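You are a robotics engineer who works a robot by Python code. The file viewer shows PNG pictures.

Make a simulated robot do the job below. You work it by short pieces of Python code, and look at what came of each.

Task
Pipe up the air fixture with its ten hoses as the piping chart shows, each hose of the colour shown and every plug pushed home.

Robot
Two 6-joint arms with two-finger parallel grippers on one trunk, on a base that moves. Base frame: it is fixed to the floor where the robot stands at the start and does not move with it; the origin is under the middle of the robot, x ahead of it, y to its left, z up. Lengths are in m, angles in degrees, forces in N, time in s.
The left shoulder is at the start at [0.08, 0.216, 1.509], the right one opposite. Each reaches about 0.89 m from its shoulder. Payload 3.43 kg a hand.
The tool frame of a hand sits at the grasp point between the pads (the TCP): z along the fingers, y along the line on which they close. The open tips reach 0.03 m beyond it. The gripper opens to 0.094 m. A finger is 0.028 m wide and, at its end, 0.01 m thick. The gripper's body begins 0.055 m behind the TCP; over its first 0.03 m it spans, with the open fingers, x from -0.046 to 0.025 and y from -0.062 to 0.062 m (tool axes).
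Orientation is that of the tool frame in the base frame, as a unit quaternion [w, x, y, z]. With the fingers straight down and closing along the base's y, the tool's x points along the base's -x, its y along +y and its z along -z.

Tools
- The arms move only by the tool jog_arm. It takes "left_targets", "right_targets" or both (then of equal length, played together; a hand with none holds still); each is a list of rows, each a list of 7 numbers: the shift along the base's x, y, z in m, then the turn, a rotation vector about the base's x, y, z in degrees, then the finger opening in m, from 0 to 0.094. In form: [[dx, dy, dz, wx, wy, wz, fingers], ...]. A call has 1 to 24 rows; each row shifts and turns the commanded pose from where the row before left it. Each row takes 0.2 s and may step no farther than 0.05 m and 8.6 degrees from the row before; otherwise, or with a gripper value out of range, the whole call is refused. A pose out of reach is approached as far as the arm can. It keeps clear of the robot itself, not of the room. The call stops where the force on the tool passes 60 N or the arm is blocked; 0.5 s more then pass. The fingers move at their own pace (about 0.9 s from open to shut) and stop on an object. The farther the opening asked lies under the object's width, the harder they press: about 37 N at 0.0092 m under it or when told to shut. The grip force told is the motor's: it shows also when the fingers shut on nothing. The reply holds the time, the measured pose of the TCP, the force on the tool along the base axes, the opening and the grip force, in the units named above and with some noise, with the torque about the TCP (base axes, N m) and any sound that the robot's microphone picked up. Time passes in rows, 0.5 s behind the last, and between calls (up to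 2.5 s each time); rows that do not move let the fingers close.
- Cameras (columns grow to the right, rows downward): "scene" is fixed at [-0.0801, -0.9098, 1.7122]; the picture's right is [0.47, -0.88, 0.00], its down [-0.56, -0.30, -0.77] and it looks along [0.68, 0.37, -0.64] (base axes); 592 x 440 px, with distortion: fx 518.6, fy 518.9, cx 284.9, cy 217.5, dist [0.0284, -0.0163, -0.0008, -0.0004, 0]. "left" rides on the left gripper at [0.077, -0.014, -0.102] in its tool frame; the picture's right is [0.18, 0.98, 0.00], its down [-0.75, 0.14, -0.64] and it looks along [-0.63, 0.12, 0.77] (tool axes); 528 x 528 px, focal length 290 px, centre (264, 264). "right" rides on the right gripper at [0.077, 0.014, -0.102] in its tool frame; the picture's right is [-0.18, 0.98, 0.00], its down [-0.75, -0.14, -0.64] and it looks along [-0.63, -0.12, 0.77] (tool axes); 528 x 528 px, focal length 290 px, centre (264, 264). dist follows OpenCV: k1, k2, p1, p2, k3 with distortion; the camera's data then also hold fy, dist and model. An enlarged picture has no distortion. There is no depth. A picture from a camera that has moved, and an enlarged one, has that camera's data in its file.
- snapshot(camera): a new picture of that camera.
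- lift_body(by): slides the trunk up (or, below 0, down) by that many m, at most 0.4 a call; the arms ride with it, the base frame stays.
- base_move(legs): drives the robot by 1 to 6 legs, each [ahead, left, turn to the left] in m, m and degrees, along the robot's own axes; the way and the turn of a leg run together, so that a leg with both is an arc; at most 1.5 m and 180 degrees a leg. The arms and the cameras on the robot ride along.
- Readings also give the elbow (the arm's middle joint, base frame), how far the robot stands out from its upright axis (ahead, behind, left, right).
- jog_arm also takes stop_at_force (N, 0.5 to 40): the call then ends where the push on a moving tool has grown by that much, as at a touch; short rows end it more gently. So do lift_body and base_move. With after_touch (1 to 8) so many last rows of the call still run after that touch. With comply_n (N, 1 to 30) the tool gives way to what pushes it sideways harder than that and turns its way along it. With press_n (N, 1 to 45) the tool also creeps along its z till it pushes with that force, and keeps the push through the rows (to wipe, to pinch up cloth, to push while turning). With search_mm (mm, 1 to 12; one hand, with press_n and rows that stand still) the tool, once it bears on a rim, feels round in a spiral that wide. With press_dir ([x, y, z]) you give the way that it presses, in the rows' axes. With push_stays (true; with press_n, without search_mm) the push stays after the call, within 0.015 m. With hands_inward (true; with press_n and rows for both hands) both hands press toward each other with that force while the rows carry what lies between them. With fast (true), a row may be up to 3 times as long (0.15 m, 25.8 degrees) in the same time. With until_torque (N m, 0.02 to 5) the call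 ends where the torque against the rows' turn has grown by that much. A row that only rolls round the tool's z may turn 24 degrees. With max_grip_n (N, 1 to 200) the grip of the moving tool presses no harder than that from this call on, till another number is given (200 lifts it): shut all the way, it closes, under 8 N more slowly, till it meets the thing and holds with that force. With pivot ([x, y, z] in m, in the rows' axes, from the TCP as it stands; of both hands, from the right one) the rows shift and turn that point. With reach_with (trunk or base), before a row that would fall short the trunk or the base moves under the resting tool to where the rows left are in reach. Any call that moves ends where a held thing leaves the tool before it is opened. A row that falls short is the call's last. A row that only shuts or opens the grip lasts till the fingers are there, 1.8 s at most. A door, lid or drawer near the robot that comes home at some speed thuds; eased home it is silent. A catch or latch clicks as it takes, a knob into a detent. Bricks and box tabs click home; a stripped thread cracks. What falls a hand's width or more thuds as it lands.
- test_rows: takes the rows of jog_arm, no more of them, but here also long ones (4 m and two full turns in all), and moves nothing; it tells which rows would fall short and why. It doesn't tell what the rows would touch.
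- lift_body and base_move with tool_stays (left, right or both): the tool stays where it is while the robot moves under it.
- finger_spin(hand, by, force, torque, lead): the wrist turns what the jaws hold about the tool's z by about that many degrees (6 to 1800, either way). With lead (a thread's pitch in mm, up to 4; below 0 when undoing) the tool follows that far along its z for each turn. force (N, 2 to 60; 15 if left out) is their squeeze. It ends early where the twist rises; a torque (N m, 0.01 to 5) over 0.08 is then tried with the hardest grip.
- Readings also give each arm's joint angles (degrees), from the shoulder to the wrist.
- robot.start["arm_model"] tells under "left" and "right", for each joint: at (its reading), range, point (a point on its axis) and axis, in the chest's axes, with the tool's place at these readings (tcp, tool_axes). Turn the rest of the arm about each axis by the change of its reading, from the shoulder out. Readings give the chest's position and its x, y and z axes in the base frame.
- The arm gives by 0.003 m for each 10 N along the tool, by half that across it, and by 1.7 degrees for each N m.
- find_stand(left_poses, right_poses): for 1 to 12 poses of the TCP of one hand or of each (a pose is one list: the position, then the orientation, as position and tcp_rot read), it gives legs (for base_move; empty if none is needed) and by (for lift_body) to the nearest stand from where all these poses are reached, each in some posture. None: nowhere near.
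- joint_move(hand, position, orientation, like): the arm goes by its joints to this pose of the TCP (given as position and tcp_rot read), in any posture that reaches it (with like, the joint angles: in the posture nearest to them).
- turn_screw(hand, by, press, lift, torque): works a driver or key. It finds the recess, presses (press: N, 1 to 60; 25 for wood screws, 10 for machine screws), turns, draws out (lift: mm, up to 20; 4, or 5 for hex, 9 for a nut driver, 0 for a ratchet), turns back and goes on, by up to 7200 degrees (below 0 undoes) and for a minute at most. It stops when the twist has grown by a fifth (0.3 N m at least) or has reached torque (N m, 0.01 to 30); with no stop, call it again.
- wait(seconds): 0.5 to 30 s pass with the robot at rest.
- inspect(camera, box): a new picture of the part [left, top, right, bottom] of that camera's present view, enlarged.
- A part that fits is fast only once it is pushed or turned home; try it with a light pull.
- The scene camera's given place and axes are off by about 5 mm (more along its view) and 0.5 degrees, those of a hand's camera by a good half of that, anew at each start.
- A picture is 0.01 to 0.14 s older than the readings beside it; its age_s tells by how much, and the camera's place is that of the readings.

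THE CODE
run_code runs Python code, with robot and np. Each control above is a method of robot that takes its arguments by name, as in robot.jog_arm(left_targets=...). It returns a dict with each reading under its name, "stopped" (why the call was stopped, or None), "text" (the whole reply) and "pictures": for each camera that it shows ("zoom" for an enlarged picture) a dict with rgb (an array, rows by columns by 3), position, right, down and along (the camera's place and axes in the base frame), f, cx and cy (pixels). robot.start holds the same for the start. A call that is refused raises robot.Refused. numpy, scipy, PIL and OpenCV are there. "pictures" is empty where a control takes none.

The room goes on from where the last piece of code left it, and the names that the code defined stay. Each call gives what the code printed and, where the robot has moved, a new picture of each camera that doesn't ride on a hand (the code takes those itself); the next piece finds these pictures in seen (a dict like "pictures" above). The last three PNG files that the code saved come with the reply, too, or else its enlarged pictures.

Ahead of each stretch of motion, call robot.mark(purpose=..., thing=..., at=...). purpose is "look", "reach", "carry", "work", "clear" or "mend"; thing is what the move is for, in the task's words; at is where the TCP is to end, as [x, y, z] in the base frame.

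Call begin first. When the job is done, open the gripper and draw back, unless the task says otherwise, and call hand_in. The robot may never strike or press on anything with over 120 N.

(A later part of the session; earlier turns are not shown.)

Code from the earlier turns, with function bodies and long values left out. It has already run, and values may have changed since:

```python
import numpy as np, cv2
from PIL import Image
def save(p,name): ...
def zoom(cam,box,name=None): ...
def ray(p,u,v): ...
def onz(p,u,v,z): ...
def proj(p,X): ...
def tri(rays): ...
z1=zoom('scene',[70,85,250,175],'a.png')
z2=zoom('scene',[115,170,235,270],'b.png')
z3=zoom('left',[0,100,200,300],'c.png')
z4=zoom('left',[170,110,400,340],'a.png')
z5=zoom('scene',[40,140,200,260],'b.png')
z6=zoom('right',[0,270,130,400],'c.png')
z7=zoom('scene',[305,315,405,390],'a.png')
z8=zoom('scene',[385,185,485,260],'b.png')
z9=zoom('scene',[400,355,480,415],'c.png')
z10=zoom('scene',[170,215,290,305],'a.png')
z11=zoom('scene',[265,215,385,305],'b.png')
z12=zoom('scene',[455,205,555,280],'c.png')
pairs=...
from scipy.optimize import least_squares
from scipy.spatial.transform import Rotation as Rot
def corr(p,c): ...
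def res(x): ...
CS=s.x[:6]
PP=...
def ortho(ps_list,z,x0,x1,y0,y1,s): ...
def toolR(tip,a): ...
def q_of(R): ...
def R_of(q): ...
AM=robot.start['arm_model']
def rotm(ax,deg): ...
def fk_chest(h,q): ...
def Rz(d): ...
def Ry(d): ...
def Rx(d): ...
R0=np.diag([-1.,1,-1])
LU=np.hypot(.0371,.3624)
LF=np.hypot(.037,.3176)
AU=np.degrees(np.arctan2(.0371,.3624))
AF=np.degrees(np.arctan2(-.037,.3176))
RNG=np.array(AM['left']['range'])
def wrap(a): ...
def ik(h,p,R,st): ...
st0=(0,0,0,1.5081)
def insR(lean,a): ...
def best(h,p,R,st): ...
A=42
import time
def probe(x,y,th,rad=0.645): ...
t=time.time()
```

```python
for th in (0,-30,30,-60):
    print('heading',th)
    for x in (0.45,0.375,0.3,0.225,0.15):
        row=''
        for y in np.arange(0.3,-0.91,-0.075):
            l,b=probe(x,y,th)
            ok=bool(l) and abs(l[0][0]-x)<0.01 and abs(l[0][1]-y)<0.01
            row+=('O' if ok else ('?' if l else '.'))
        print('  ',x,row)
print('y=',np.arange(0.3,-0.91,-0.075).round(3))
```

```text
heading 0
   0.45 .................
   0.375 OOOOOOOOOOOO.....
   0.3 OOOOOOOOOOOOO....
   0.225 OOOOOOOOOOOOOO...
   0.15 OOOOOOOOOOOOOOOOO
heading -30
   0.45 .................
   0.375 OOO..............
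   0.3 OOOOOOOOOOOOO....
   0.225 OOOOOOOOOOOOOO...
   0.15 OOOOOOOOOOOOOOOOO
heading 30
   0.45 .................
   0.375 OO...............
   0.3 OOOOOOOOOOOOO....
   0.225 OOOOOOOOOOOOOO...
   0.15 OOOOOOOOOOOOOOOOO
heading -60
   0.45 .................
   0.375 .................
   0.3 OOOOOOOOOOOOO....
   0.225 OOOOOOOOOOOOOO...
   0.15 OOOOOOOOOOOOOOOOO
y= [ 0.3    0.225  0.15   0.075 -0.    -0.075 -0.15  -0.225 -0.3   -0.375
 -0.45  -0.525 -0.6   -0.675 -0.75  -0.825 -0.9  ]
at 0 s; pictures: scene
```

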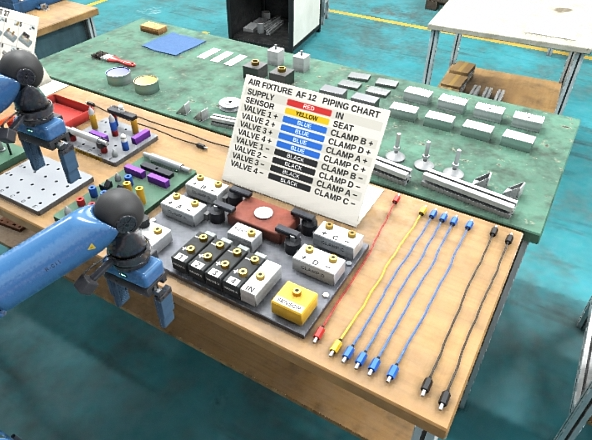

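```python
near={'red':(z7,(54,163),(107,65)),'yel':(z7,(149,242),(210,143)),'b1':(z7,(224,279),(284,177)),'b2':(z7,(300,315),(359,212)),'b3':(z7,(380,353),(436,247)),'b4':(z7,(490,394),(544,287)),'k1':(z9,(165,302),(226,158)),'k2':(z9,(297,406),(355,254))}
far={'red':(z8,(85,56),(54,109)),'yel':(z8,(245,123),(210,176)),'b1':(z8,(304,142),(270,196)),'b2':(z8,(364,162),(332,217)),'b3':(z8,(425,182),(394,238)),'b4':(z8,(514,205),(484,262)),'k1':(z12,(247,125),(220,183)),'k2':(z12,(335,169),(310,229))}
PL={}
for n in near:
    for e,D in(('n',near),('f',far)):
        p,a,b=D[n]; A_=onz(corr(p,CS),*a,0.859);B_=onz(corr(p,CS),*b,0.859); t=(A_-B_)/np.linalg.norm(A_-B_)
        PL[n+e]=(A_,t); print(n,e,A_.round(4),np.degrees(np.arctan2(t[1],t[0])).round(1),np.linalg.norm(A_-B_).round(4))
def grasp_pose(tip,t,a=42,along=0.044,n=0.0225):
    R=toolR(t,a); return np.array(tip)-along*np.array(t)+np.array([0,0,n]),R
def segd(a,b,c,d):
    s=np.linspace(0,1,12)[:,None]; P=a+(b-a)*s; Q=c+(d-c)*s
    return np.linalg.norm(P[:,None]-Q[None],axis=2).min()
def stand_ok(x,y,th):
    return np.hypot(x-0.524,min(0,-0.88-y) if y>-0.88 else 0)>=0.36 and x<=(0.37 if abs(th)<=10 else 0.32)
def search(pl,Rl,pr,Rr,xs,ys,ths,zs,top=4,mind=0.14):
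    out=[]
    for x in xs:
      for y in ys:
        for th in ths:
          if not stand_ok(x,y,th): continue
          for z in zs:
            st=(x,y,th,z); a=ik('left',pl,Rl,st)
            if not a or a[0][1]<0: continue
            b=ik('right',pr,Rr,st)
            if not b or b[0][1]<0: continue
            d=min(segd(u,v,w,k) for u,v in((a[0][2],a[0][3]),(a[0][3],pl)) for w,k in((b[0][2],b[0][3]),(b[0][3],pr)))
            if d<mind: continue
            out.append((min(a[0][1],b[0][1]),st,d,a[0][0],b[0][0]))
    out.sort(key=lambda t:-t[0])
    for o in out[:top]: print('  ',round(o[0],1),np.round(o[1],2),round(o[2],3),o[3].round(),o[4].round())
    return out
for n in('k2','k1','b3','yel'):
    pn,Rn=grasp_pose(*PL[n+'n']); pf,Rf=grasp_pose(*PL[n+'f'])
    print(n,'L far, R near'); search(pf,Rf,pn,Rn,(0.2,0.26,0.32),np.arange(-0.1,-0.75,-0.05),range(-90,1,15),(1.5,1.46,1.42))
    print(n,'L near, R far'); search(pn,Rn,pf,Rf,(0.2,0.26,0.32,0.37),np.arange(-0.3,-0.75,-0.05),range(-30,61,15),(1.5,1.46,1.42))
```

```text
red n [ 0.5243 -0.6538  0.859 ] -177.6 0.0467
red f [ 1.0859 -0.6426  0.859 ] 0.9 0.0457
yel n [ 0.5105 -0.6955  0.859 ] 178.1 0.0468
yel f [ 1.0716 -0.7228  0.859 ] -3.3 0.0451
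b1 n [ 0.509  -0.7231  0.859 ] 178.0 0.0472
b1 f [ 1.0706 -0.7502  0.859 ] -3.3 0.0452
b2 n [ 0.508  -0.7503  0.859 ] 177.5 0.0469
b2 f [ 1.0692 -0.7777  0.859 ] -2.8 0.045
b3 n [ 0.507  -0.7783  0.859 ] 178.1 0.047
b3 f [ 1.0679 -0.8052  0.859 ] -2.8 0.0451
b4 n [ 0.5094 -0.8145  0.859 ] 177.6 0.0466
b4 f [ 1.0705 -0.8436  0.859 ] -3.2 0.0453
k1 n [ 0.5116 -0.8797  0.859 ] 178.0 0.0476
k1 f [ 1.0737 -0.9044  0.859 ] -3.3 0.0447
k2 n [ 0.4994 -0.916   0.859 ] 178.2 0.048
k2 f [ 1.0616 -0.943   0.859 ] -3.1 0.0446
k2 L far, R near
k2 L near, R far
k1 L far, R near
k1 L near, R far
b3 L far, R near
b3 L near, R far
yel L far, R near
yel L near, R far
at 0 s; pictures: none, as the robot has not moved
```

```python
def table(h,p,R,x,z,ths,ys):
    for th in ths:
        print('   th',th,[int(best(h,p,R,(x,y,th,z))) if stand_ok(x,y,th) else 'x' for y in ys])
ys=np.arange(-0.3,-0.71,-0.05); print(ys.round(2))
for a in (42,48):
  pn,Rn=grasp_pose(*PL['k1n'],a=a); pf,Rf=grasp_pose(*PL['k1f'],a=a)
  for z in (1.5,1.4):
    print('a',a,'z',z,'R near'); table('right',pn,Rn,0.32,z,(-90,-75,-60,-45,-30),ys)
    print('a',a,'z',z,'L far'); table('left',pf,Rf,0.32,z,(-90,-75,-60,-45,-30),ys)
```

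```text
[-0.3  -0.35 -0.4  -0.45 -0.5  -0.55 -0.6  -0.65 -0.7 ]
a 42 z 1.5 R near
   th -90 [-99, -99, -99, -99, -99, -99, 'x', 'x', 'x']
   th -75 [-99, -99, -99, -99, -99, -99, 'x', 'x', 'x']
   th -60 [-99, -99, -99, -99, -99, -99, 'x', 'x', 'x']
   th -45 [-99, -99, -99, -99, -99, -99, 'x', 'x', 'x']
   th -30 [-99, -99, -99, 5, 3, 0, 'x', 'x', 'x']
a 42 z 1.5 L far
   th -90 [-99, -99, -99, -99, 12, 26, 'x', 'x', 'x']
   th -75 [-99, -99, -99, -99, -99, 14, 'x', 'x', 'x']
   th -60 [-99, -99, -99, -99, -99, -99, 'x', 'x', 'x']
   th -45 [-99, -99, -99, -99, -99, -99, 'x', 'x', 'x']
   th -30 [-99, -99, -99, -99, -99, -99, 'x', 'x', 'x']
a 42 z 1.4 R near
   th -90 [-99, -99, -99, -99, -99, -99, 'x', 'x', 'x']
   th -75 [-99, -99, -99, -99, -99, -99, 'x', 'x', 'x']
   th -60 [-99, -99, -99, -99, -99, -3, 'x', 'x', 'x']
   th -45 [-99, -99, 0, -7, -12, -15, 'x', 'x', 'x']
   th -30 [4, -4, -10, -14, -18, -21, 'x', 'x', 'x']
a 42 z 1.4 L far
   th -90 [-99, -99, 19, 34, 44, 37, 'x', 'x', 'x']
   th -75 [-99, -99, -99, 20, 35, 45, 'x', 'x', 'x']
   th -60 [-99, -99, -99, -99, 15, 32, 'x', 'x', 'x']
   th -45 [-99, -99, -99, -99, -99, 2, 'x', 'x', 'x']
   th -30 [-99, -99, -99, -99, -99, -99, 'x', 'x', 'x']
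a 48 z 1.5 R near
   th -90 [-99, -99, -99, -99, -99, -99, 'x', 'x', 'x']
   th -75 [-99, -99, -99, -99, -99, -99, 'x', 'x', 'x']
   th -60 [-99, -99, -99, -99, -99, -99, 'x', 'x', 'x']
   th -45 [-99, -99, -99, -99, -99, 8, 'x', 'x', 'x']
   th -30 [-99, -99, 8, 7, 3, 0, 'x', 'x', 'x']
a 48 z 1.5 L far
   th -90 [-99, -99, -99, -99, 14, 27, 'x', 'x', 'x']
   th -75 [-99, -99, -99, -99, -99, 16, 'x', 'x', 'x']
   th -60 [-99, -99, -99, -99, -99, -99, 'x', 'x', 'x']
   th -45 [-99, -99, -99, -99, -99, -99, 'x', 'x', 'x']
   th -30 [-99, -99, -99, -99, -99, -99, 'x', 'x', 'x']
a 48 z 1.4 R near
   th -90 [-99, -99, -99, -99, -99, -99, 'x', 'x', 'x']
   th -75 [-99, -99, -99, -99, -99, -99, 'x', 'x', 'x']
   th -60 [-99, -99, -99, -99, 0, -5, 'x', 'x', 'x']
   th -45 [-99, 2, -1, -7, -11, -14, 'x', 'x', 'x']
   th -30 [2, -4, -9, -13, -16, -19, 'x', 'x', 'x']
a 48 z 1.4 L far
   th -90 [-99, -99, 19, 34, 38, 32, 'x', 'x', 'x']
   th -75 [-99, -99, -99, 20, 35, 40, 'x', 'x', 'x']
   th -60 [-99, -99, -99, -99, 15, 32, 'x', 'x', 'x']
   th -45 [-99, -99, -99, -99, -99, 2, 'x', 'x', 'x']
   th -30 [-99, -99, -99, -99, -99, -99, 'x', 'x', 'x']
at 0 s; pictures: none, as the robot has not moved
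```

```python
def table2(n,a,x,ths,ys,dx=0):
    pn,Rn=grasp_pose(*PL[n+'n'],a=a); pf,Rf=grasp_pose(*PL[n+'f'],a=42); pf=pf+[dx,0,0]
    for th in ths:
        row=[]
        for y in ys:
            if not stand_ok(x,y,th): continue
            zs=np.arange(1.505,1.25,-0.02)
            m1=[best('left',pn,Rn,(x,y,th,z)) for z in zs]; m2=[best('right',pf,Rf,(x,y,th,z)) for z in zs]
            mm=np.minimum(m1,m2)
            row.append('%d/%d/%d@%.2f'%(max(m1),max(m2),max(mm),zs[np.argmax(mm)]))
        print('  th',th,row)
ys=np.arange(-0.38,-0.7,-0.05); print(ys)
for n in('k2','b3','yel'):
  for x in (0.37,0.32,0.26):
    print(n,x); table2(n,45,x,(0,-10,-20,-30),ys)
```

```text
[-0.38 -0.43 -0.48 -0.53 -0.58 -0.63 -0.68]
k2 0.37
  th 0 ['-99/36/-99@1.50', '-99/36/-99@1.50', '-99/34/-99@1.50', '-99/30/-99@1.50']
  th -10 ['-99/32/-99@1.50', '-99/31/-99@1.50', '-99/29/-99@1.50', '11/25/11@1.26']
  th -20 []
  th -30 []
k2 0.32
  th 0 ['-99/32/-99@1.50', '-99/30/-99@1.50', '-99/29/-99@1.50', '-99/25/-99@1.50', '6/18/6@1.26']
  th -10 ['-99/24/-99@1.50', '-99/26/-99@1.50', '-99/23/-99@1.50', '-99/19/-99@1.50', '11/14/6@1.32']
  th -20 ['-99/1/-99@1.50', '-99/20/-99@1.50', '-99/20/-99@1.50', '11/15/11@1.30', '13/10/10@1.38']
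  th -30 ['-99/-99/-99@1.50', '-99/-99/-99@1.50', '10/8/8@1.26', '15/13/7@1.30', '19/8/3@1.32']
k2 0.26
  th 0 ['-99/10/-99@1.50', '-99/25/-99@1.50', '-99/22/-99@1.50', '-99/19/-99@1.50', '-99/13/-99@1.50', '5/6/0@1.30']
  th -10 ['-99/-99/-99@1.50', '-99/6/-99@1.50', '-99/17/-99@1.50', '-99/14/-99@1.50', '5/8/4@1.28', '8/2/0@1.36']
  th -20 ['-99/-99/-99@1.50', '-99/-99/-99@1.50', '-99/-99/-99@1.50', '5/6/5@1.26', '10/5/0@1.28', '12/-1/-2@1.32']
  th -30 ['-99/-99/-99@1.50', '-99/-99/-99@1.50', '-6/-99/-99@1.50', '10/-99/-99@1.50', '13/-99/-99@1.50', '15/-99/-99@1.50']
b3 0.37
  th 0 ['-99/31/-99@1.50', '8/26/8@1.28', '13/19/5@1.36', '16/2/-1@1.44']
  th -10 ['-2/26/-2@1.26', '12/20/9@1.34', '16/13/6@1.42', '17/0/-2@1.48']
  th -20 []
  th -30 []
b3 0.32
  th 0 ['-99/25/-99@1.50', '-99/22/-99@1.50', '8/13/3@1.32', '9/1/-2@1.40', '13/3/-1@1.46']
  th -10 ['-99/20/-99@1.50', '9/15/7@1.30', '11/10/3@1.38', '13/-2/-3@1.46', '16/2/2@1.46']
  th -20 ['9/16/9@1.26', '12/12/12@1.36', '15/4/4@1.38', '17/-5/-5@1.40', '19/1/1@1.40']
  th -30 ['13/13/6@1.28', '17/9/2@1.30', '18/2/0@1.32', '21/-6/-6@1.34', '17/0/-6@1.34']
b3 0.26
  th 0 ['-99/20/-99@1.50', '-99/16/-99@1.50', '3/8/1@1.26', '6/-1/-3@1.36', '8/-1/-1@1.42', '8/10/4@1.42']
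  th -10 ['-99/14/-99@1.50', '-3/9/-3@1.26', '6/4/2@1.34', '10/-5/-5@1.38', '11/1/0@1.38', '13/9/-5@1.38']
  th -20 ['-99/-99/-99@1.50', '8/7/0@1.28', '11/0/-1@1.30', '14/-7/-7@1.30', '15/0/-10@1.32', '13/6/-17@1.30']
  th -30 ['10/-99/-99@1.50', '12/-99/-99@1.50', '13/-99/-99@1.50', '17/-99/-99@1.50', '15/-99/-99@1.50', '10/-99/-99@1.50']
yel 0.37
  th 0 ['10/20/6@1.34', '14/6/0@1.42', '14/-4/-5@1.48', '16/12/12@1.50']
  th -10 ['13/13/6@1.38', '16/5/0@1.46', '20/1/1@1.50', '18/14/14@1.48']
  th -20 []
  th -30 []
yel 0.32
  th 0 ['6/16/4@1.30', '9/5/-1@1.38', '12/0/-5@1.44', '12/13/10@1.48', '15/19/9@1.48']
  th -10 ['10/9/4@1.36', '12/0/-2@1.42', '16/-1/-1@1.44', '18/11/6@1.44', '12/16/1@1.44']
  th -20 ['14/6/6@1.38', '16/-2/-2@1.40', '17/0/0@1.40', '15/8/0@1.40', '11/15/-5@1.40']
  th -30 ['18/4/1@1.32', '20/-3/-3@1.34', '18/-2/-5@1.34', '14/5/-8@1.34', '10/11/-15@1.32']
yel 0.26
  th 0 ['-99/10/-99@1.50', '6/1/-2@1.32', '8/-4/-4@1.40', '7/8/7@1.42', '8/14/0@1.42', '12/20/-8@1.40']
  th -10 ['7/4/2@1.30', '7/-3/-3@1.36', '10/-1/-1@1.38', '11/7/-5@1.38', '13/13/-11@1.36', '7/18/-18@1.34']
  th -20 ['11/2/-2@1.28', '13/-5/-6@1.30', '14/-2/-11@1.30', '16/4/-16@1.30', '10/10/-23@1.28', '5/2/-30@1.26']
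  th -30 ['12/-99/-99@1.50', '16/-99/-99@1.50', '18/-99/-99@1.50', '12/-99/-99@1.50', '7/-99/-99@1.50', '3/-99/-99@1.50']
at 0 s; pictures: none, as the robot has not moved
```

```python
FL=np.diag([-1.,-1,1])   # camera on the other side
def gpose(tip,t,opt='A',a=45,along=0.044,n=0.0225):
    p,R=grasp_pose(tip,t,a,along,n); return p,(R if opt=='A' else R@FL)
def ipose(port,lean,opt='A',a=45,along=0.031,n=0.0225):
    R=insR(lean,a); l=np.array([np.cos(np.radians(lean)),np.sin(np.radians(lean)),0])
    return np.array(port)+[0,0,along]+n*l,(R if opt=='A' else R@FL)
PORT={k:onz(corr(p,CS),u,v,0.91) for k,(p,u,v) in PP.items()}
for n in('b4','k1','k2','b3','yel','b1'):
    pn,Rn=gpose(*PL[n+'n']); pf,Rf=gpose(*PL[n+'f'],opt='B')
    print(n); search(pn,Rn,pf,Rf,(0.26,0.29,0.32,0.35),np.arange(-0.35,-0.66,-0.025),range(-30,11,5),np.arange(1.5,1.29,-0.02),top=3,mind=0)
for v,c,lv,lc in(('4+','C+',150,-90),('4-','C-',125,-90),('2+','D+',150,-90)):
    print(v,c); search(*ipose(PORT[v],lv),*ipose(PORT[c],lc,'B'),(0.2,0.26,0.32),np.arange(-0.3,-0.66,-0.05),range(-30,21,10),np.arange(1.5,1.29,-0.04),top=3)
```

```text
b4
   15.4 [  0.35  -0.53 -10.     1.4 ] 0.028 [ -55.   37.    0.   41.   39. -100.   61.] [ -1.  24.   0.  62.   7. -41. -10.]
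   14.9 [  0.35  -0.55 -10.     1.42] 0.043 [ -54.   32.    0.   45.   39. -100.   60.] [ -3.  25.   0.  58.   4. -37.  -6.]
   14.6 [  0.32  -0.58 -10.     1.44] 0.075 [ -50.   32.    0.   41.   37. -100.   55.] [ -6.  33.   0.  39.   1. -27.  -1.]
k1
   12.5 [  0.32  -0.58 -15.     1.38] 0.044 [ -49.   37.    0.   43.   40. -103.   63.] [ -6.  36.   0.  46.   7. -37. -10.]
   12.5 [  0.32  -0.55 -15.     1.36] 0.03 [ -50.   43.    0.   37.   40. -101.   63.] [ -3.  36.   0.  50.   9. -41. -13.]
   12.2 [  0.32  -0.53 -20.     1.34] 0.035 [ -47.   43.    0.   41.   41. -103.   67.] [ -6.  42.   0.  43.  11. -41. -16.]
k2
   13.1 [  0.32  -0.53 -25.     1.32] 0.036 [ -45.   45.    0.   41.   42. -102.   71.] [ -8.  46.   0.  38.  15. -41. -22.]
   12.9 [  0.32  -0.58 -20.     1.38] 0.053 [-47.  41.   0.  37.  40. -98.  64.] [ -7.  40.   0.  38.  13. -34. -18.]
   12.9 [  0.32  -0.55 -20.     1.34] 0.026 [ -48.   45.    0.   37.   41. -100.   67.] [ -4.  39.   0.  47.  13. -43. -18.]
b3
   17.3 [  0.35  -0.55 -10.     1.46] 0.072 [-52.  27.   0.  46.  38. -98.  57.] [ -8.  26.   0.  47.  -1. -29.   1.]
   17.1 [  0.35  -0.53 -10.     1.44] 0.056 [-53.  31.   0.  44.  39. -98.  59.] [ -5.  25.   0.  53.   3. -33.  -4.]
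   15.8 [ 0.32 -0.58 -5.    1.46] 0.079 [-51.  30.   0.  41.  36. -99.  51.] [ -5.  29.   0.  43.  -5. -27.   6.]
yel
   18.1 [ 0.35 -0.5  -5.    1.48] 0.082 [-53.  27.   0.  43.  36. -97.  52.] [ -6.  25.   0.  46.  -7. -26.  10.]
   17.1 [ 0.35 -0.55  0.    1.5 ] 0.094 [-54.  23.   0.  45.  34. -98.  47.] [ -7.  23.   0.  44. -18. -24.  23.]
   16.4 [ 0.35 -0.48 -5.    1.46] 0.065 [-55.  30.   0.  41.  37. -97.  54.] [ -3.  23.   0.  53.  -2. -31.   3.]
b1
   17.3 [ 0.35 -0.53 -5.    1.48] 0.081 [-54.  27.   0.  42.  37. -96.  52.] [ -6.  24.   0.  47.  -7. -26.   9.]
   16.6 [  0.35  -0.5  -10.     1.46] 0.074 [-52.  26.   0.  48.  38. -98.  57.] [ -8.  27.   0.  46.  -3. -28.   3.]
   16.5 [ 0.35 -0.55  0.    1.48] 0.075 [-56.  26.   0.  44.  35. -99.  50.] [ -3.  20.   0.  53. -10. -29.  13.]
4+ C+
   35.9 [ 0.2  -0.65 20.    1.46] 0.287 [ -7. -18.   0. 111.  33. -62. -50.] [  7.  22.   0.  66.  45. -79.  97.]
   34.3 [ 0.26 -0.6  20.    1.5 ] 0.287 [-19. -27.   0. 110.  30. -47. -45.] [ 12.  11.   0.  74.  45. -81.  92.]
   33.7 [ 0.2 -0.6 20.   1.5] 0.287 [-19. -18.   0. 104.  29. -49. -42.] [ 13.  22.   0.  58.  46. -78.  88.]
4- C-
   35.1 [ 0.2  -0.65 20.    1.5 ] 0.28 [ -3.  -0.   0.  88.  44. -76. -79.] [ 14.  21.   0.  60.  46. -79.  87.]
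   32.5 [ 0.26 -0.6   0.    1.5 ] 0.28 [ 19. -23.   0. 108.  45. -75. -83.] [ -5.  23.   0.  57.  46. -79.  86.]
   31.9 [ 0.2  -0.65 10.    1.46] 0.28 [ 10.  -7.   0. 102.  44. -83. -76.] [  2.  26.   0.  59.  45. -81.  92.]
2+ D+
   42.2 [ 0.2  -0.65 10.    1.5 ] 0.271 [ 27. -15.   0. 102.  43. -72. -76.] [ -9.  13.   0.  71.  45. -73.  99.]
   39.6 [ 0.2  -0.65 20.    1.5 ] 0.271 [ 12. -10.   0.  98.  42. -69. -71.] [  3.   6.   0.  80.  44. -75.  99.]
   38.8 [ 0.2 -0.6  0.   1.5] 0.271 [ 35. -24.   0. 108.  43. -68. -76.] [-13.  18.   0.  65.  45. -75.  94.]
at 0 s; pictures: none, as the robot has not moved
```

```python
S={'r':robot.start}
def upd(r): 
    if r and 'left_position' in r: S['r']=r
    return r
def pose(h): return np.array(S['r'][h+'_position'],float),R_of(S['r'][h+'_tcp_rot'])
def stand():
    r=S['r']; c=r['chest position']; ax=np.array(r['chest axes']); return (c[0],c[1],np.degrees(np.arctan2(ax[0][1],ax[0][0])),c[2])
def rv(R): return Rot.from_matrix(R).as_rotvec()
def ex(v): return Rot.from_rotvec(v).as_matrix()
def plan(L=None,R=None,speed=0.9,start=None,smooth=0.35):
    """waypoints: (p,R,opening[,speed]) lists of equal length. returns dict of rows and poses"""
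    W={}
    for h,w in(('left',L),('right',R)):
        if w is None: continue
        p0,R0_=(start[h][:2] if start else pose(h)); o0=(start[h][2] if start else OPEN[h])
        W[h]=[(p0,R0_,o0)]+list(w)
    n=len(next(iter(W.values())))-1; M=60; D={}
    cost=np.zeros(n)
    for h,w in W.items():
        for i in range(n):
            sp=w[i+1][3] if len(w[i+1])>3 else speed
            cost[i]=max(cost[i],max(np.linalg.norm(np.array(w[i+1][0])-w[i][0])/0.05,np.degrees(np.linalg.norm(rv(w[i+1][1]@w[i][1].T)))/8.6,0.01)/sp)
    T=np.r_[0,np.cumsum(cost)]; N=max(1,int(np.ceil(T[-1]-1e-6)))
    def at(w,t):
        i=min(max(np.searchsorted(T,t,side='right')-1,0),n-1); f=np.clip((t-T[i])/cost[i],0,1)
        return np.array(w[i][0])*(1-f)+np.array(w[i+1][0])*f, ex(f*rv(w[i+1][1]@w[i][1].T))@w[i][1], w[i][2]*(1-f)+w[i+1][2]*f
    out={}
    for h,w in W.items():
        P=[at(w,T[-1]*k/N) for k in range(N+1)]
        for it in range(2):
            Q=[P[0]]
            for k in range(1,N):
                dp=(P[k-1][0]+P[k+1][0])/2-P[k][0]; dr=(rv(P[k-1][1]@P[k][1].T)+rv(P[k+1][1]@P[k][1].T))/2
                Q.append((P[k][0]+smooth*dp,ex(smooth*dr)@P[k][1],P[k][2]))
            P=Q+[P[-1]]
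        rows=[[float(x) for x in list(P[k+1][0]-P[k][0])+list(np.degrees(rv(P[k+1][1]@P[k][1].T)))+[np.clip(P[k+1][2],0,0.094)]] for k in range(N)]
        out[h]=(rows,P)
    return out
OPEN={'left':0.094,'right':0.094}
def check(pl,st=None,q0=None,verbose=False):
    st=st or stand(); J={}
    for h,(rows,P) in pl.items():
        q=np.array(q0[h] if q0 else S['r'][h+'_joint angles']); ms=[];js=[];J[h]=[]
        for p,R,o in P:
            s=ik(h,p,R,st)
            if not s: ms.append(-99); J[h].append(None); continue
            b=min(s,key=lambda t:np.abs(t[0]-q).sum()); js.append(np.abs(b[0]-q).max()); q=b[0]; ms.append(b[1]); J[h].append((b[2],b[3],p,R))
            if verbose: print(h,p.round(3),q.round())
        print(h,len(rows),'rows; margins',np.round(ms).astype(int).tolist(),'max jump %.0f'%max(js[1:] or [0]),'end q',q.round())
        pl.setdefault('_q',{}) if False else None
    if len(J)==2:
        ds=[min(segd(u,v,w,k) for u,v in((a[0],a[1]),(a[1],a[2])) for w,k in((b[0],b[1]),(b[1],b[2]))) for a,b in zip(J['left'],J['right']) if a and b]
        print('arm gap',np.round(ds,2).tolist())
def kw(pl): return {h+'_targets':v[0] for h,v in pl.items()}
def rel(p,R,st,st2=None):
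    st2=st2 or stand(); B=Rz(st2[2]-st[2])
    return np.array([st2[0],st2[1],st2[3]])+B@(np.array(p)-[st[0],st[1],st[3]]),B@R
def longrow(h,p,R,o=0.03):
    p0,R0_=pose(h); return [[float(x) for x in list(p-p0)+list(np.degrees(rv(R@R0_.T)))+[o]]]
stA=(0.32,-0.57,-8,1.43)
for nm,h,(p,R),st in [('near','left',gpose(*PL['b4n']),stA),('far','right',gpose(*PL['b4f'],opt='B'),stA),('4+','left',ipose(PORT['4+'],150),stA),('4+ high','left',ipose(PORT['4+'],150),(0.32,-0.57,-8,1.5)),('C+','right',ipose(PORT['C+'],-90,'B'),stA)]:
    print(nm,ik(h,p,R,st)[0][:2]); 
    p2,R2=rel(p,R,st); k={h+'_targets':longrow(h,p2,R2)}
    o='right' if h=='left' else 'left'; k[o+'_targets']=[[0,-0.2 if o=='right' else 0.3,0,0,0,0,0.03]]
    print(robot.test_rows(**k)['text'])
```

```text
near (array([-51.37770217,  34.15658128,   0.        ,  39.57604206,
        36.98422377, -99.91897168,  54.75806276]), np.float64(15.081028317390135))
left hand would fall short: row 1 (row 1: joint 5 at its end (1 is at the shoulder); short by 0.331 m and 44.0 degrees; another posture of the arm reaches the last pose; with reach_with the robot looks for a place from which the rows are in reach)
far (array([ -3.70178043,  30.03797071,   0.        ,  46.79245187,
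         1.52435851, -31.84515648,  -2.09929385]), np.float64(22.30233740091765))
left hand would fall short: row 1 (row 1: joint 5 at its end (1 is at the shoulder); short by 0.289 m and 0.0 degrees; no clear posture reaches the last pose from here; it does with the base -0.071 m ahead and 0.071 to the left; it does with the tool turned by [11.0, -11.0, 0.0] degrees about the base axes; with reach_with the robot looks for a place from which the rows are in reach)
4+ (array([ 13.97120818, -57.51806333,   0.        , 132.48223752,
        37.85262182, -42.59826593, -56.93970647]), np.float64(8.481936673730267))
left hand would fall short: row 1 (row 1: the arm can't take that pose from this posture; short by 0.005 m and 1.0 degrees; no clear posture reaches the last pose from here; it does with the base -0.071 m ahead and 0.071 to the left; it does with the tool turned by [6.0, 14.0, 0.0] degrees about the base axes; with reach_with the robot looks for a place from which the rows are in reach)
4+ high (array([ 13.97120818, -52.24963996,   0.        , 118.27908875,
        45.11832904, -35.88563963, -66.29671621]), np.float64(13.750360040426806))
left hand would fall short: row 1 (row 1: the arm can't take that pose from this posture; short by 0.007 m and 1.0 degrees; no clear posture reaches the last pose from here; it does with the base -0.071 m ahead and 0.071 to the left; it does with the tool turned by [6.0, 14.0, 0.0] degrees about the base axes; with reach_with the robot looks for a place from which the rows are in reach)
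C+ (array([-17.83375726,  16.5162355 ,   0.        ,  78.84862139,
        44.24599145, -86.89735232, 100.75583961]), np.float64(28.102647683203273))
left hand would fall short: row 1 (row 1: joint 5 at its end (1 is at the shoulder); short by 0.289 m and 0.0 degrees; no clear posture reaches the last pose from here; it does with the base -0.071 m ahead and 0.071 to the left; it does with the tool turned by [11.0, -11.0, 0.0] degrees about the base axes; with reach_with the robot looks for a place from which the rows are in reach)
right hand would fall short: row 1 (row 1: joint 5 at its end (1 is at the shoulder); short by 0.373 m and 73.0 degrees; no clear posture reaches the last pose from here; it does with the base 0.1 m ahead and 0.0 to the left; it does with the tool turned by [23.0, -12.0, -15.0] degrees about the base axes; with reach_with the robot looks for a place from which the rows are in reach)
at 0 s; pictures: scene
```

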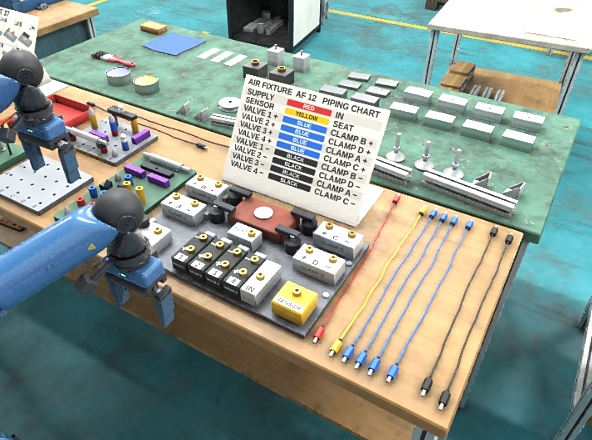

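```python
def test_at(st,Lw,Rw):
    "test waypoints (world) as if the robot stood at st"
    k={}
    for h,w in(('left',Lw),('right',Rw)):
        p0,R0_=pose(h); rows=[]
        for p,R in w:
            p,R=rel(p,R,st); rows.append([float(x) for x in list(p-p0)+list(np.degrees(rv(R@R0_.T)))+[0.02]]); p0,R0_=p,R
        k[h+'_targets']=rows
    t=robot.test_rows(**k)['text']; return t
for st in [(0.26,-0.55,0,1.48),(0.22,-0.55,0,1.46),(0.22,-0.48,0,1.46),(0.18,-0.5,0,1.42),(0.26,-0.45,0,1.48)]:
    a=ipose(PORT['4+'],150); b=ipose(PORT['C+'],-90,'B')
    print(st,ik('left',*a,st)[0][0].round(),ik('right',*b,st)[0][0].round(),round(best('left',*a,st)),round(best('right',*b,st)))
    print('   ',test_at(st,[a],[b]))
```

```text
(0.26, -0.55, 0, 1.48) [-18. -39.   0. 120.  15. -37. -21.] [ -6.  22.   0.  61.  45. -81.  89.] 27 34
    every row is in reach
(0.22, -0.55, 0, 1.46) [-13. -34.   0. 121.  17. -45. -25.] [ -5.  30.   0.  52.  45. -81.  88.] 26 28
    every row is in reach
(0.22, -0.48, 0, 1.46) [-36. -29.   0. 119.  -6. -45.   8.] [  2.  30.   0.  53.  45. -86.  83.] 28 29
    every row is in reach
(0.18, -0.5, 0, 1.42) [-24. -25.   0. 124.   5. -54.  -7.] [  0.  37.   0.  47.  45. -86.  86.] 23 23
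    right hand would fall short: row 1 (row 1: joint 5 at its end (1 is at the shoulder); short by 0.325 m and 77.0 degrees; another posture of the arm reaches the last pose; with reach_with the robot looks for a place from which the rows are in reach)
(0.26, -0.45, 0, 1.48) [-53. -30.   0. 115. -23. -45.  33.] [  6.  22.   0.  61.  45. -90.  81.] 32 25
    every row is in reach
at 0 s; pictures: scene
```

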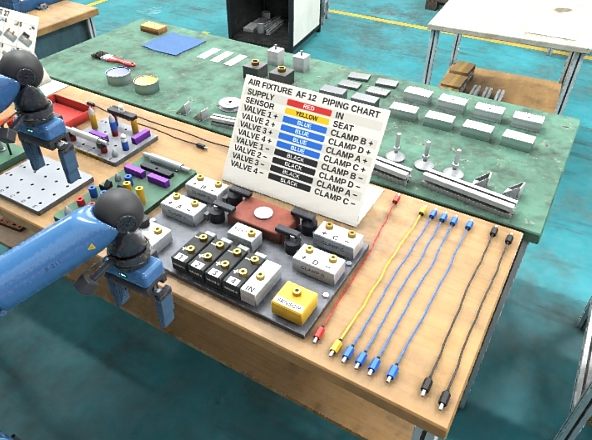

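```python
def leg_to(x,y,th):
    s=stand(); d=Rz(-s[2])@np.array([x-s[0],y-s[1],0]); t=th-s[2]; h=np.radians(t)/2
    d=Rz(-t/2)@d*(h/np.sin(h) if abs(h)>1e-6 else 1); return [float(d[0]),float(d[1]),float(t)]
def brief(r):
    print('t',r.get('time_s'),'stopped',r['stopped'],'stand',np.round(stand(),3))
    for h in('left','right'): print('  ',h,r[h+'_position'],'F',r[h+'_contact_force'],'T',r[h+'_wrist_torque'],'w',r[h+'_width'],'g',r[h+'_grasp_force'])
    for l in r['text'].split('\n'):
        if not any(l.startswith(k) for k in('time_s','left_','right_','trunk','robot x','stands','chest')): print('  >',l)
def drive(x,y,th,**k):
    r=upd(robot.base_move(legs=[leg_to(x,y,th)],**k)); brief(r); return r
def snap(cam,name=None):
    p=robot.snapshot(camera=cam)['pictures'][cam]; p['cam']=cam
    if name: save(p,name)
    return p
pn,Rn=gpose(*PL['b4n'])
robot.mark(purpose='reach',thing='blue hose',at=[float(v) for v in pn])
drive(0.145,-0.27,-3.6)
v1=snap('left','a.png')
v1a=zoom('left',[130,20,400,290],'b.png')
```

```text
t 2.7 stopped None stand [ 0.146 -0.271 -3.767  1.508]
   left [0.661, -0.3298, 1.0965] F [-0.4, 0.3, -1.1] T [0.01, 0.01, 0.01] w 0.094 g 0.0
   right [0.4803, -0.6731, 0.9993] F [0.0, 0.1, 0.5] T [0.02, -0.05, -0.01] w 0.0939 g 0.1
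at 3 s; pictures: scene, a.png, b.png
```

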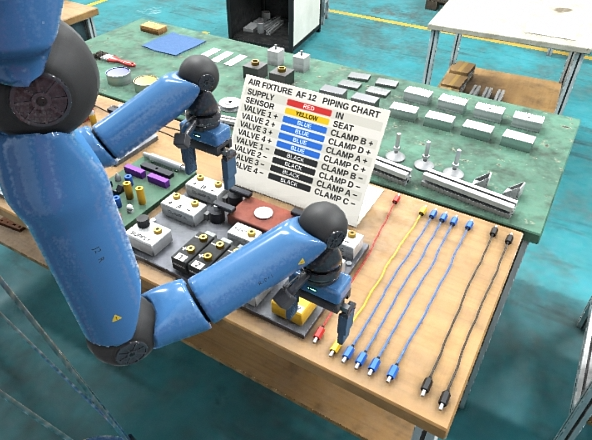

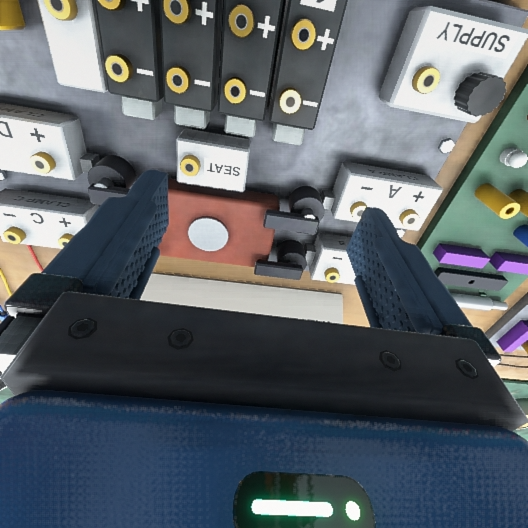

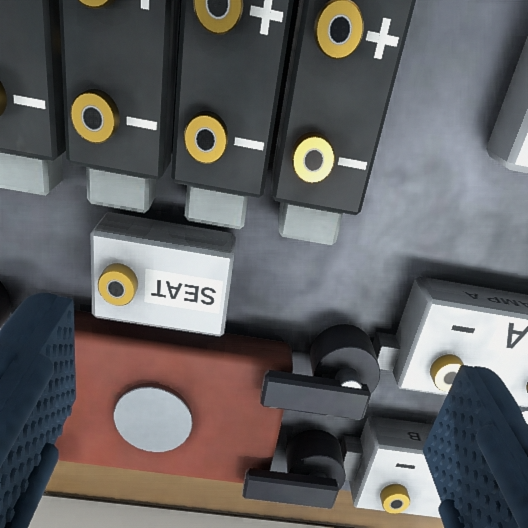

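```python
from scipy import ndimage as ndi
CAL={'scene':CS.copy(),'left':np.zeros(6),'right':np.zeros(6)}
def meta(p,cam): 
    q={k:v for k,v in p.items() if k!='rgb'}; q['cam']=cam; return q
def cc(p,cal=None):
    c=(cal or CAL)[p['cam']]
    if p['cam']=='scene': return corr(p,c)
    B=np.stack([p['right'],p['down'],p['along']],1); return corr(p,np.r_[B@c[:3],B@c[3:]])
def zoom(cam,box,name=None):
    r=robot.inspect(camera=cam,box=[int(round(b)) for b in box]); p=r['pictures']['zoom']; p['cam']=cam
    if name: save(p,name)
    return p
def zoom_at(cam,X,half=44,name=None,full=None):
    f=full or snap(cam); u,v=proj(cc(f),X); H,W=f['rgb'].shape[:2]
    if (np.array(X)-f['position'])@f['along']<0.02 or not(0<u<W and 0<v<H): return None
    hw=half*W/H; u=np.clip(u,hw,W-hw); v=np.clip(v,half,H-half)
    return zoom(cam,[u-hw,v-half,u+hw,v+half],name)
def find_port(p,X,tol=0.008):
    u,v=proj(cc(p),X); sc=p['f']/((X-p['position'])@p['along'])
    hsv=cv2.cvtColor(cv2.GaussianBlur(p['rgb'],(3,3),0),cv2.COLOR_RGB2HSV).astype(int)
    m=(hsv[...,0]>=14)&(hsv[...,0]<=36)&(hsv[...,1]>75)&(hsv[...,2]>70)
    lab,n=ndi.label(ndi.binary_fill_holes(m)&~m); bestc=None
    for i in range(1,n+1):
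        yy,xx=np.nonzero(lab==i); a=len(xx)/sc**2*1e6
        if not 10<a<90: continue
        d=np.hypot(xx.mean()-u,yy.mean()-v)/sc
        if d<tol and(bestc is None or d<bestc[0]): bestc=(d,xx.mean()+OFF,yy.mean()+OFF,a)
    return bestc
OFF=0.5
OBS=[]
def montage(ims,name,cols=5,size=200):
    ims=[cv2.resize(i,(size,size),interpolation=cv2.INTER_AREA) for i in ims]
    while len(ims)%cols: ims.append(np.zeros((size,size,3),np.uint8))
    Image.fromarray(np.vstack([np.hstack(ims[i:i+cols]) for i in range(0,len(ims),cols)])).save(name)
def crop(p,u,v,r,label=''):
    im=cv2.getRectSubPix(p['rgb'],(2*r+1,2*r+1),(float(u-OFF),float(v-OFF))); im=cv2.resize(im,(200,200),interpolation=cv2.INTER_CUBIC)
    cv2.drawMarker(im,(100,100),(255,0,255),cv2.MARKER_CROSS,8,1); cv2.putText(im,label,(3,14),0,0.5,(255,0,0),1); return im
def see_ports(cam,names=None,name=None,add=True,tol=0.008):
    f=snap(cam); ims=[]; got={}
    for k in names or PORT:
        p=zoom_at(cam,PORT[k],full=f,half=44 if cam!='scene' else 37)
        if p is None: continue
        b=find_port(p,PORT[k],tol)
        if b:
            got[k]=(meta(p,cam),b[1],b[2]); sc=p['f']/((PORT[k]-p['position'])@p['along'])
            if add: OBS.append((k,)+got[k])
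            ims.append(crop(p,b[1],b[2],int(0.014*sc),'%s %.1f a%d'%(k,b[0]*1e3,b[3])))
    if name and ims: montage(ims,name)
    return got
for p in (z1,z2,z5,z7,z8,z9,z10,z11,z12): p['cam']='scene'
for p in (z3,z4): p['cam']='left'
z6['cam']='right'
for k,(p,u,v) in PP.items():
    b=find_port(p,PORT[k]); print(k,None if not b else np.round([b[1]-u,b[2]-v,b[3]],1),end='; ')
    OBS.append((k,meta(p,'scene'),)+((b[1],b[2]) if b else (u,v)))
b=find_port(z3,PORT['SUPPLY']); print(b); OBS.append(('SUPPLY',meta(z3,'left'),b[1],b[2]))
print(see_ports('left',name='a.png').keys())
print(see_ports('right').keys())
v2=snap('right','b.png')
# pixel convention check
f=snap('left'); p=zoom('left',[200,200,288,288]); print(p['f'],p['cx'],p['cy'],f['f'],f['cx'])
```

```text
SUPPLY [-0.9 -1.4 52.2]; A+ [-1.  -0.5 44.5]; A- [-0.6 -0.7 45.9]; B+ [-1.3 -0.9 40.7]; B- [-0.3 -0.9 41.9]; 1+ [-0.5  0.  46.7]; 1- [-0.4 -0.3 44.6]; 2+ [ 0.1  0.  48.1]; 2- [ 0.1 -0.1 44.7]; 3+ [-0.1 -0.1 49.2]; 3- [ 0.1 -0.3 45.4]; 4+ [-0.4  0.1 49.9]; 4- [-0.3 -0.2 46.8]; IN [-0.1 -3.7 48.9]; SEAT [ 0.5 -1.3 42.8]; C+ [ 0.8 -0.1 44.7]; C- [ 1.2 -0.6 44.8]; D+ [ 0.9  0.3 48.1]; D- [ 0.4  0.2 52.8]; SENSOR [ 0.5 -0.9 55. ]; (np.float64(0.005106381108778659), np.float64(223.9931506849315), np.float64(232.37671232876713), np.float64(70.94683182641513))
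dict_keys(['SUPPLY', 'A+', 'B-', '2-', '3-', 'SEAT', 'C-', 'D+'])
dict_keys([])
1739.1 384.0 384.0 289.8 264.0
at 3 s; pictures: a.png, b.png
```

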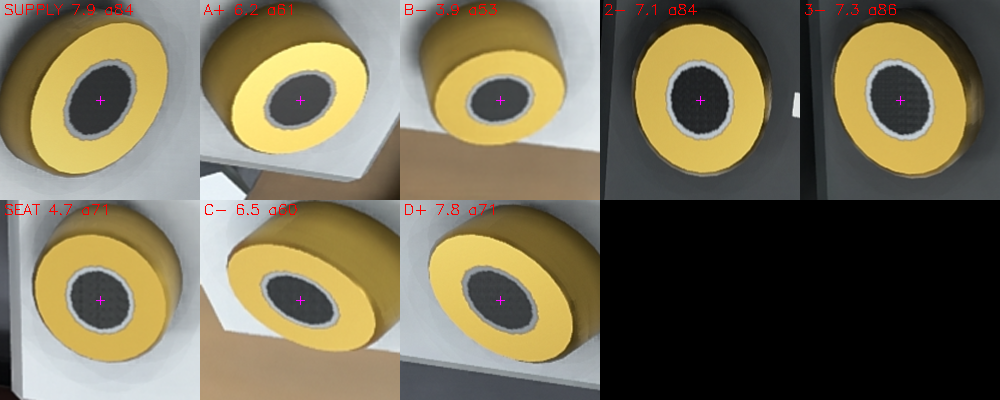

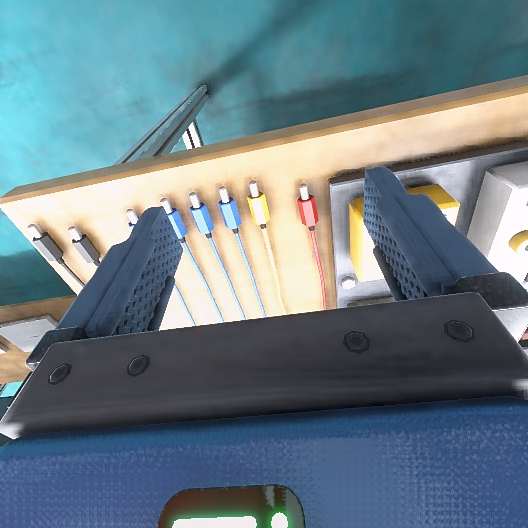

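```python
import inspect as _i
def find_port(p,X,tol=0.008):
    u,v=proj(cc(p),X); sc=p['f']/((X-p['position'])@p['along'])
    hsv=cv2.cvtColor(cv2.GaussianBlur(p['rgb'],(3,3),0),cv2.COLOR_RGB2HSV).astype(int)
    m=(hsv[...,0]>=14)&(hsv[...,0]<=36)&(hsv[...,1]>75)&(hsv[...,2]>70)
    lab,n=ndi.label(ndi.binary_fill_holes(m)&~m); bestc=None
    for i in range(1,n+1):
        yy,xx=np.nonzero(lab==i); a=len(xx)/sc**2*1e6
        if not 10<a<140: continue
        d=np.hypot(xx.mean()-u,yy.mean()-v)/sc
        if d<tol and(bestc is None or d<bestc[0]): bestc=(d,xx.mean()+OFF,yy.mean()+OFF,a)
    return bestc
print(see_ports('left',names=['1+','1-','2+','3+','4-','IN','A-','C+'],tol=0.015,name='a.png').keys())
PTS={k:v.copy() for k,v in PORT.items()}
for i,(a,ua,b,ub) in enumerate(pairs[:8]):
    if i==3: continue
    k='x%d'%i; OBS.append((k,meta(a,'scene'),*ua)); OBS.append((k,meta(b,b['cam']),*ub)); PTS[k]=tri([ray(cc(a),*ua),ray(cc(b),*ub)])[0]
def bundle(verbose=True):
    names=sorted({o[0] for o in OBS}); cams=['scene','left','right']
    x0=np.r_[np.concatenate([CAL[c] for c in cams]),np.concatenate([PTS[k] for k in names])]
    idx={k:18+3*i for i,k in enumerate(names)}
    vk=[(o[1]['cam'],)+tuple(np.round(o[1]['position'],3)) for o in OBS]; views=sorted(set(vk)); vi={k:len(x0)+3*i for i,k in enumerate(views)}
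    x0=np.r_[x0,np.zeros(3*len(views))]
    C=np.array([cams.index(o[1]['cam']) for o in OBS]); I=np.array([idx[o[0]] for o in OBS]); V=np.array([vi[k] for k in vk])
    Pp=np.array([o[1]['position'] for o in OBS]); B=np.array([np.stack([o[1]['right'],o[1]['down'],o[1]['along']],1) for o in OBS])
    uv=np.array([[(o[2]-o[1]['cx'])/o[1]['f'],(o[3]-o[1]['cy'])/o[1]['f']] for o in OBS]); sig=np.array([(0.0002 if o[1]['cam']=='scene' else 0.0006)*(1 if o[0] in PORT else 3) for o in OBS])
    a3=np.arange(3)
    def f(x):
        X=x[I[:,None]+a3]-x[V[:,None]+a3]*(C>0)[:,None]; q=np.zeros_like(X)
        for ci in range(3):
            m=C==ci; c=x[6*ci:6*ci+6]; R=ex(c[3:])
            if ci==0: q[m]=np.einsum('nij,ni->nj',B[m],(X[m]-Pp[m]-c[:3])@R)
            else: q[m]=(np.einsum('nij,ni->nj',B[m],X[m]-Pp[m])-c[:3])@R
        r=((q[:,:2]/q[:,2:]-uv)/sig[:,None]).ravel()
        pr=[x[:3]/0.006,x[3:6]/np.radians(.5),x[6:9]/0.003,x[9:12]/np.radians(.3),x[12:15]/0.003,x[15:18]/np.radians(.3),x[len(x)-3*len(views):]/0.0003]
        pr.append([(x[idx[k]+2]-0.91)/0.02 for k in names if k in PORT])
        for g in GROUPS:
            z=np.array([x[idx[k]+2] for k in g]); pr.append((z-z.mean())/0.0001)
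        return np.concatenate([r]+pr)
    s=least_squares(f,x0,loss='soft_l1',x_scale=0.001)
    for i,c in enumerate(cams): CAL[c]=s.x[6*i:6*i+6]
    for k in names:
        PTS[k]=s.x[idx[k]:idx[k]+3]
        if k in PORT: PORT[k]=PTS[k].copy()
    r=np.linalg.norm(s.fun[:2*len(OBS)].reshape(-1,2),axis=1)
    sd=np.sqrt(np.diag(np.linalg.inv(s.jac.T@s.jac)))
    if verbose:
        for c in cams: print(c,(CAL[c][:3]*1e3).round(1),np.degrees(CAL[c][3:]).round(2))
        print('rms',np.sqrt((r**2).mean()).round(2),'worst',[(OBS[i][0],OBS[i][1]['cam'],r[i].round(1)) for i in np.argsort(-r)[:5]])
        if verbose>1:
            for k in PORT: print(k,PORT[k].round(4),(sd[idx[k]:idx[k]+3]*1e3).round(1),sum(o[0]==k for o in OBS))
GROUPS=[['1+','1-','2+','2-','3+','3-','4+','4-'],['A+','A-','B+','B-','C+','C-','D+','D-']]
bundle(2)
```

```text
dict_keys(['1+', '2+', '4-'])
scene [ 3.6  9.  -5.3] [ 0.28 -0.36 -0.25]
left [-0.5 -0.2  0.7] [ 0.04 -0.17  0.53]
right [-0.3 -1.3 -0.1] [ 0.08 -0.02  0.07]
rms 0.17 worst [('SUPPLY', 'scene', np.float64(0.5)), ('SUPPLY', 'left', np.float64(0.4)), ('1+', 'scene', np.float64(0.3)), ('4-', 'scene', np.float64(0.3)), ('D+', 'scene', np.float64(0.3))]
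SUPPLY [ 0.6036 -0.1982  0.9165] [2.9 3.2 2.5] 3
A+ [ 0.7332 -0.1542  0.9159] [3.1 3.5 2.6] 2
A- [ 0.73   -0.2137  0.9159] [3.2 3.4 2.6] 1
B+ [ 0.8302 -0.1595  0.9159] [3.5 3.6 2.6] 1
B- [ 0.827  -0.219   0.9159] [3.4 3.5 2.6] 2
1+ [ 0.5858 -0.3064  0.9162] [2.8 3.1 2.5] 2
1- [ 0.6313 -0.3088  0.9162] [2.9 3.2 2.5] 1
2+ [ 0.5832 -0.3539  0.9162] [2.8 3.1 2.5] 2
2- [ 0.6288 -0.3564  0.9162] [2.8 3.1 2.5] 2
3+ [ 0.5807 -0.4014  0.9162] [2.8 3.1 2.5] 1
3- [ 0.6262 -0.4039  0.9162] [2.8 3.1 2.5] 2
4+ [ 0.578  -0.449   0.9162] [2.8 3.1 2.5] 1
4- [ 0.6236 -0.4514  0.9162] [2.8 3.1 2.5] 2
IN [ 0.5932 -0.483   0.91  ] [17.1 11.  20. ] 1
SEAT [ 0.6991 -0.3979  0.9161] [2.9 3.1 2.6] 2
C+ [ 0.809  -0.548   0.9159] [3.1 3.3 2.6] 1
C- [ 0.8059 -0.6073  0.9159] [3.  3.3 2.6] 2
D+ [ 0.7121 -0.5427  0.916 ] [2.9 3.2 2.6] 2
D- [ 0.709  -0.6021  0.9159] [2.9 3.2 2.6] 1
SENSOR [ 0.5883 -0.5739  0.91  ] [17.   8.8 20. ] 1
at 3 s; pictures: a.png
```

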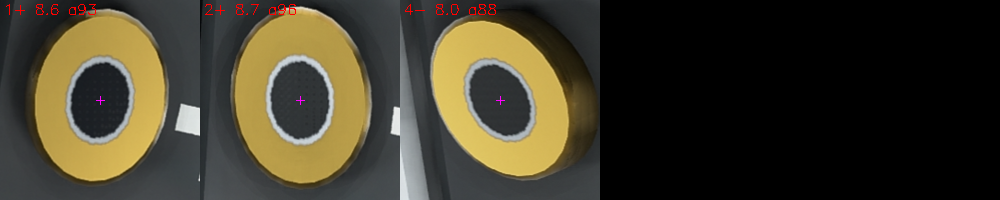

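```python
GROUPS=[list(PORT)]
drive(0.32,-0.57,-8)
v3=snap('left','a.png'); v4=snap('right','b.png')
print(see_ports('left',tol=0.015).keys())
```

```text
t 5.3 stopped None stand [ 0.316 -0.565 -8.146  1.508]
   left [0.8266, -0.663, 1.0968] F [-1.0, -0.3, 0.5] T [-0.04, -0.03, 0.03] w 0.094 g 0.1
   right [0.6197, -0.9931, 1.0013] F [-0.5, -0.1, -0.1] T [-0.03, -0.03, 0.01] w 0.0939 g 0.1
dict_keys(['C-'])
at 5 s; pictures: scene, a.png, b.png
```

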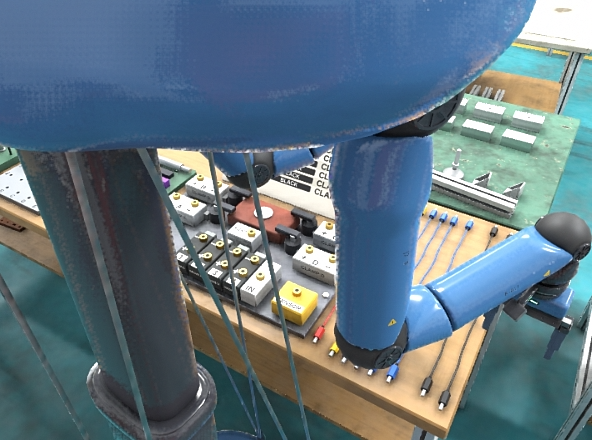

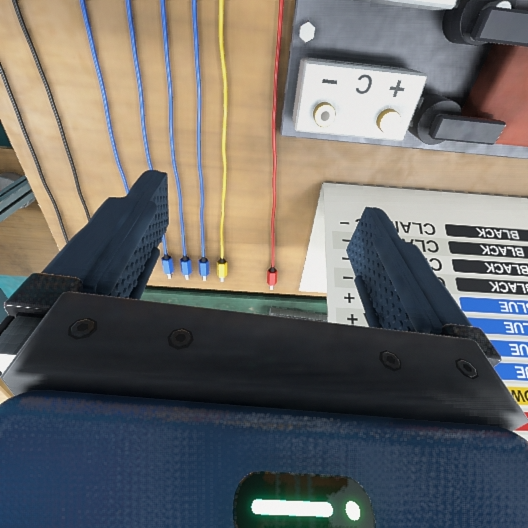

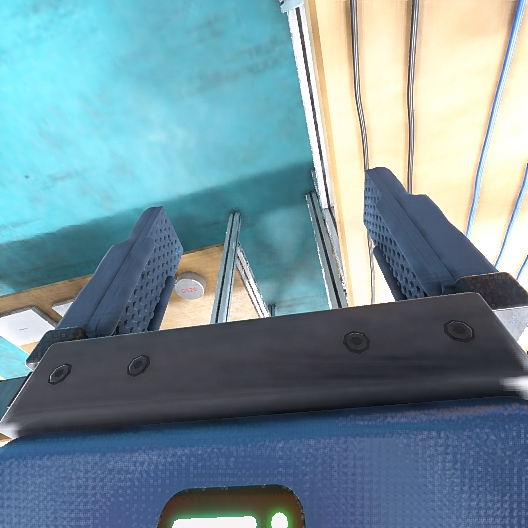

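```python
za=zoom('left',[150,230,290,310],'a.png')
zb=zoom('left',[300,70,420,170],'b.png')
bundle(1)
for k in('x0','x1','x2'): print(PTS[k].round(4))
zc=zoom('left',[90,160,190,260],'c.png')
```

```text
scene [ 1.8  5.6 -2.7] [ 0.22 -0.4  -0.2 ]
left [-0.5 -0.2  0.9] [ 0.   -0.2   0.42]
right [-0.3 -1.3 -0.1] [ 0.08 -0.02  0.07]
rms 0.22 worst [('SUPPLY', 'left', np.float64(0.9)), ('SUPPLY', 'scene', np.float64(0.5)), ('C-', 'scene', np.float64(0.4)), ('B-', 'scene', np.float64(0.3)), ('x5', 'scene', np.float64(0.3))]
[ 0.5072 -0.692   0.8601]
[ 0.5058 -0.7195  0.86  ]
[ 0.5042 -0.7466  0.8605]
at 5 s; pictures: a.png, b.png, c.png
```

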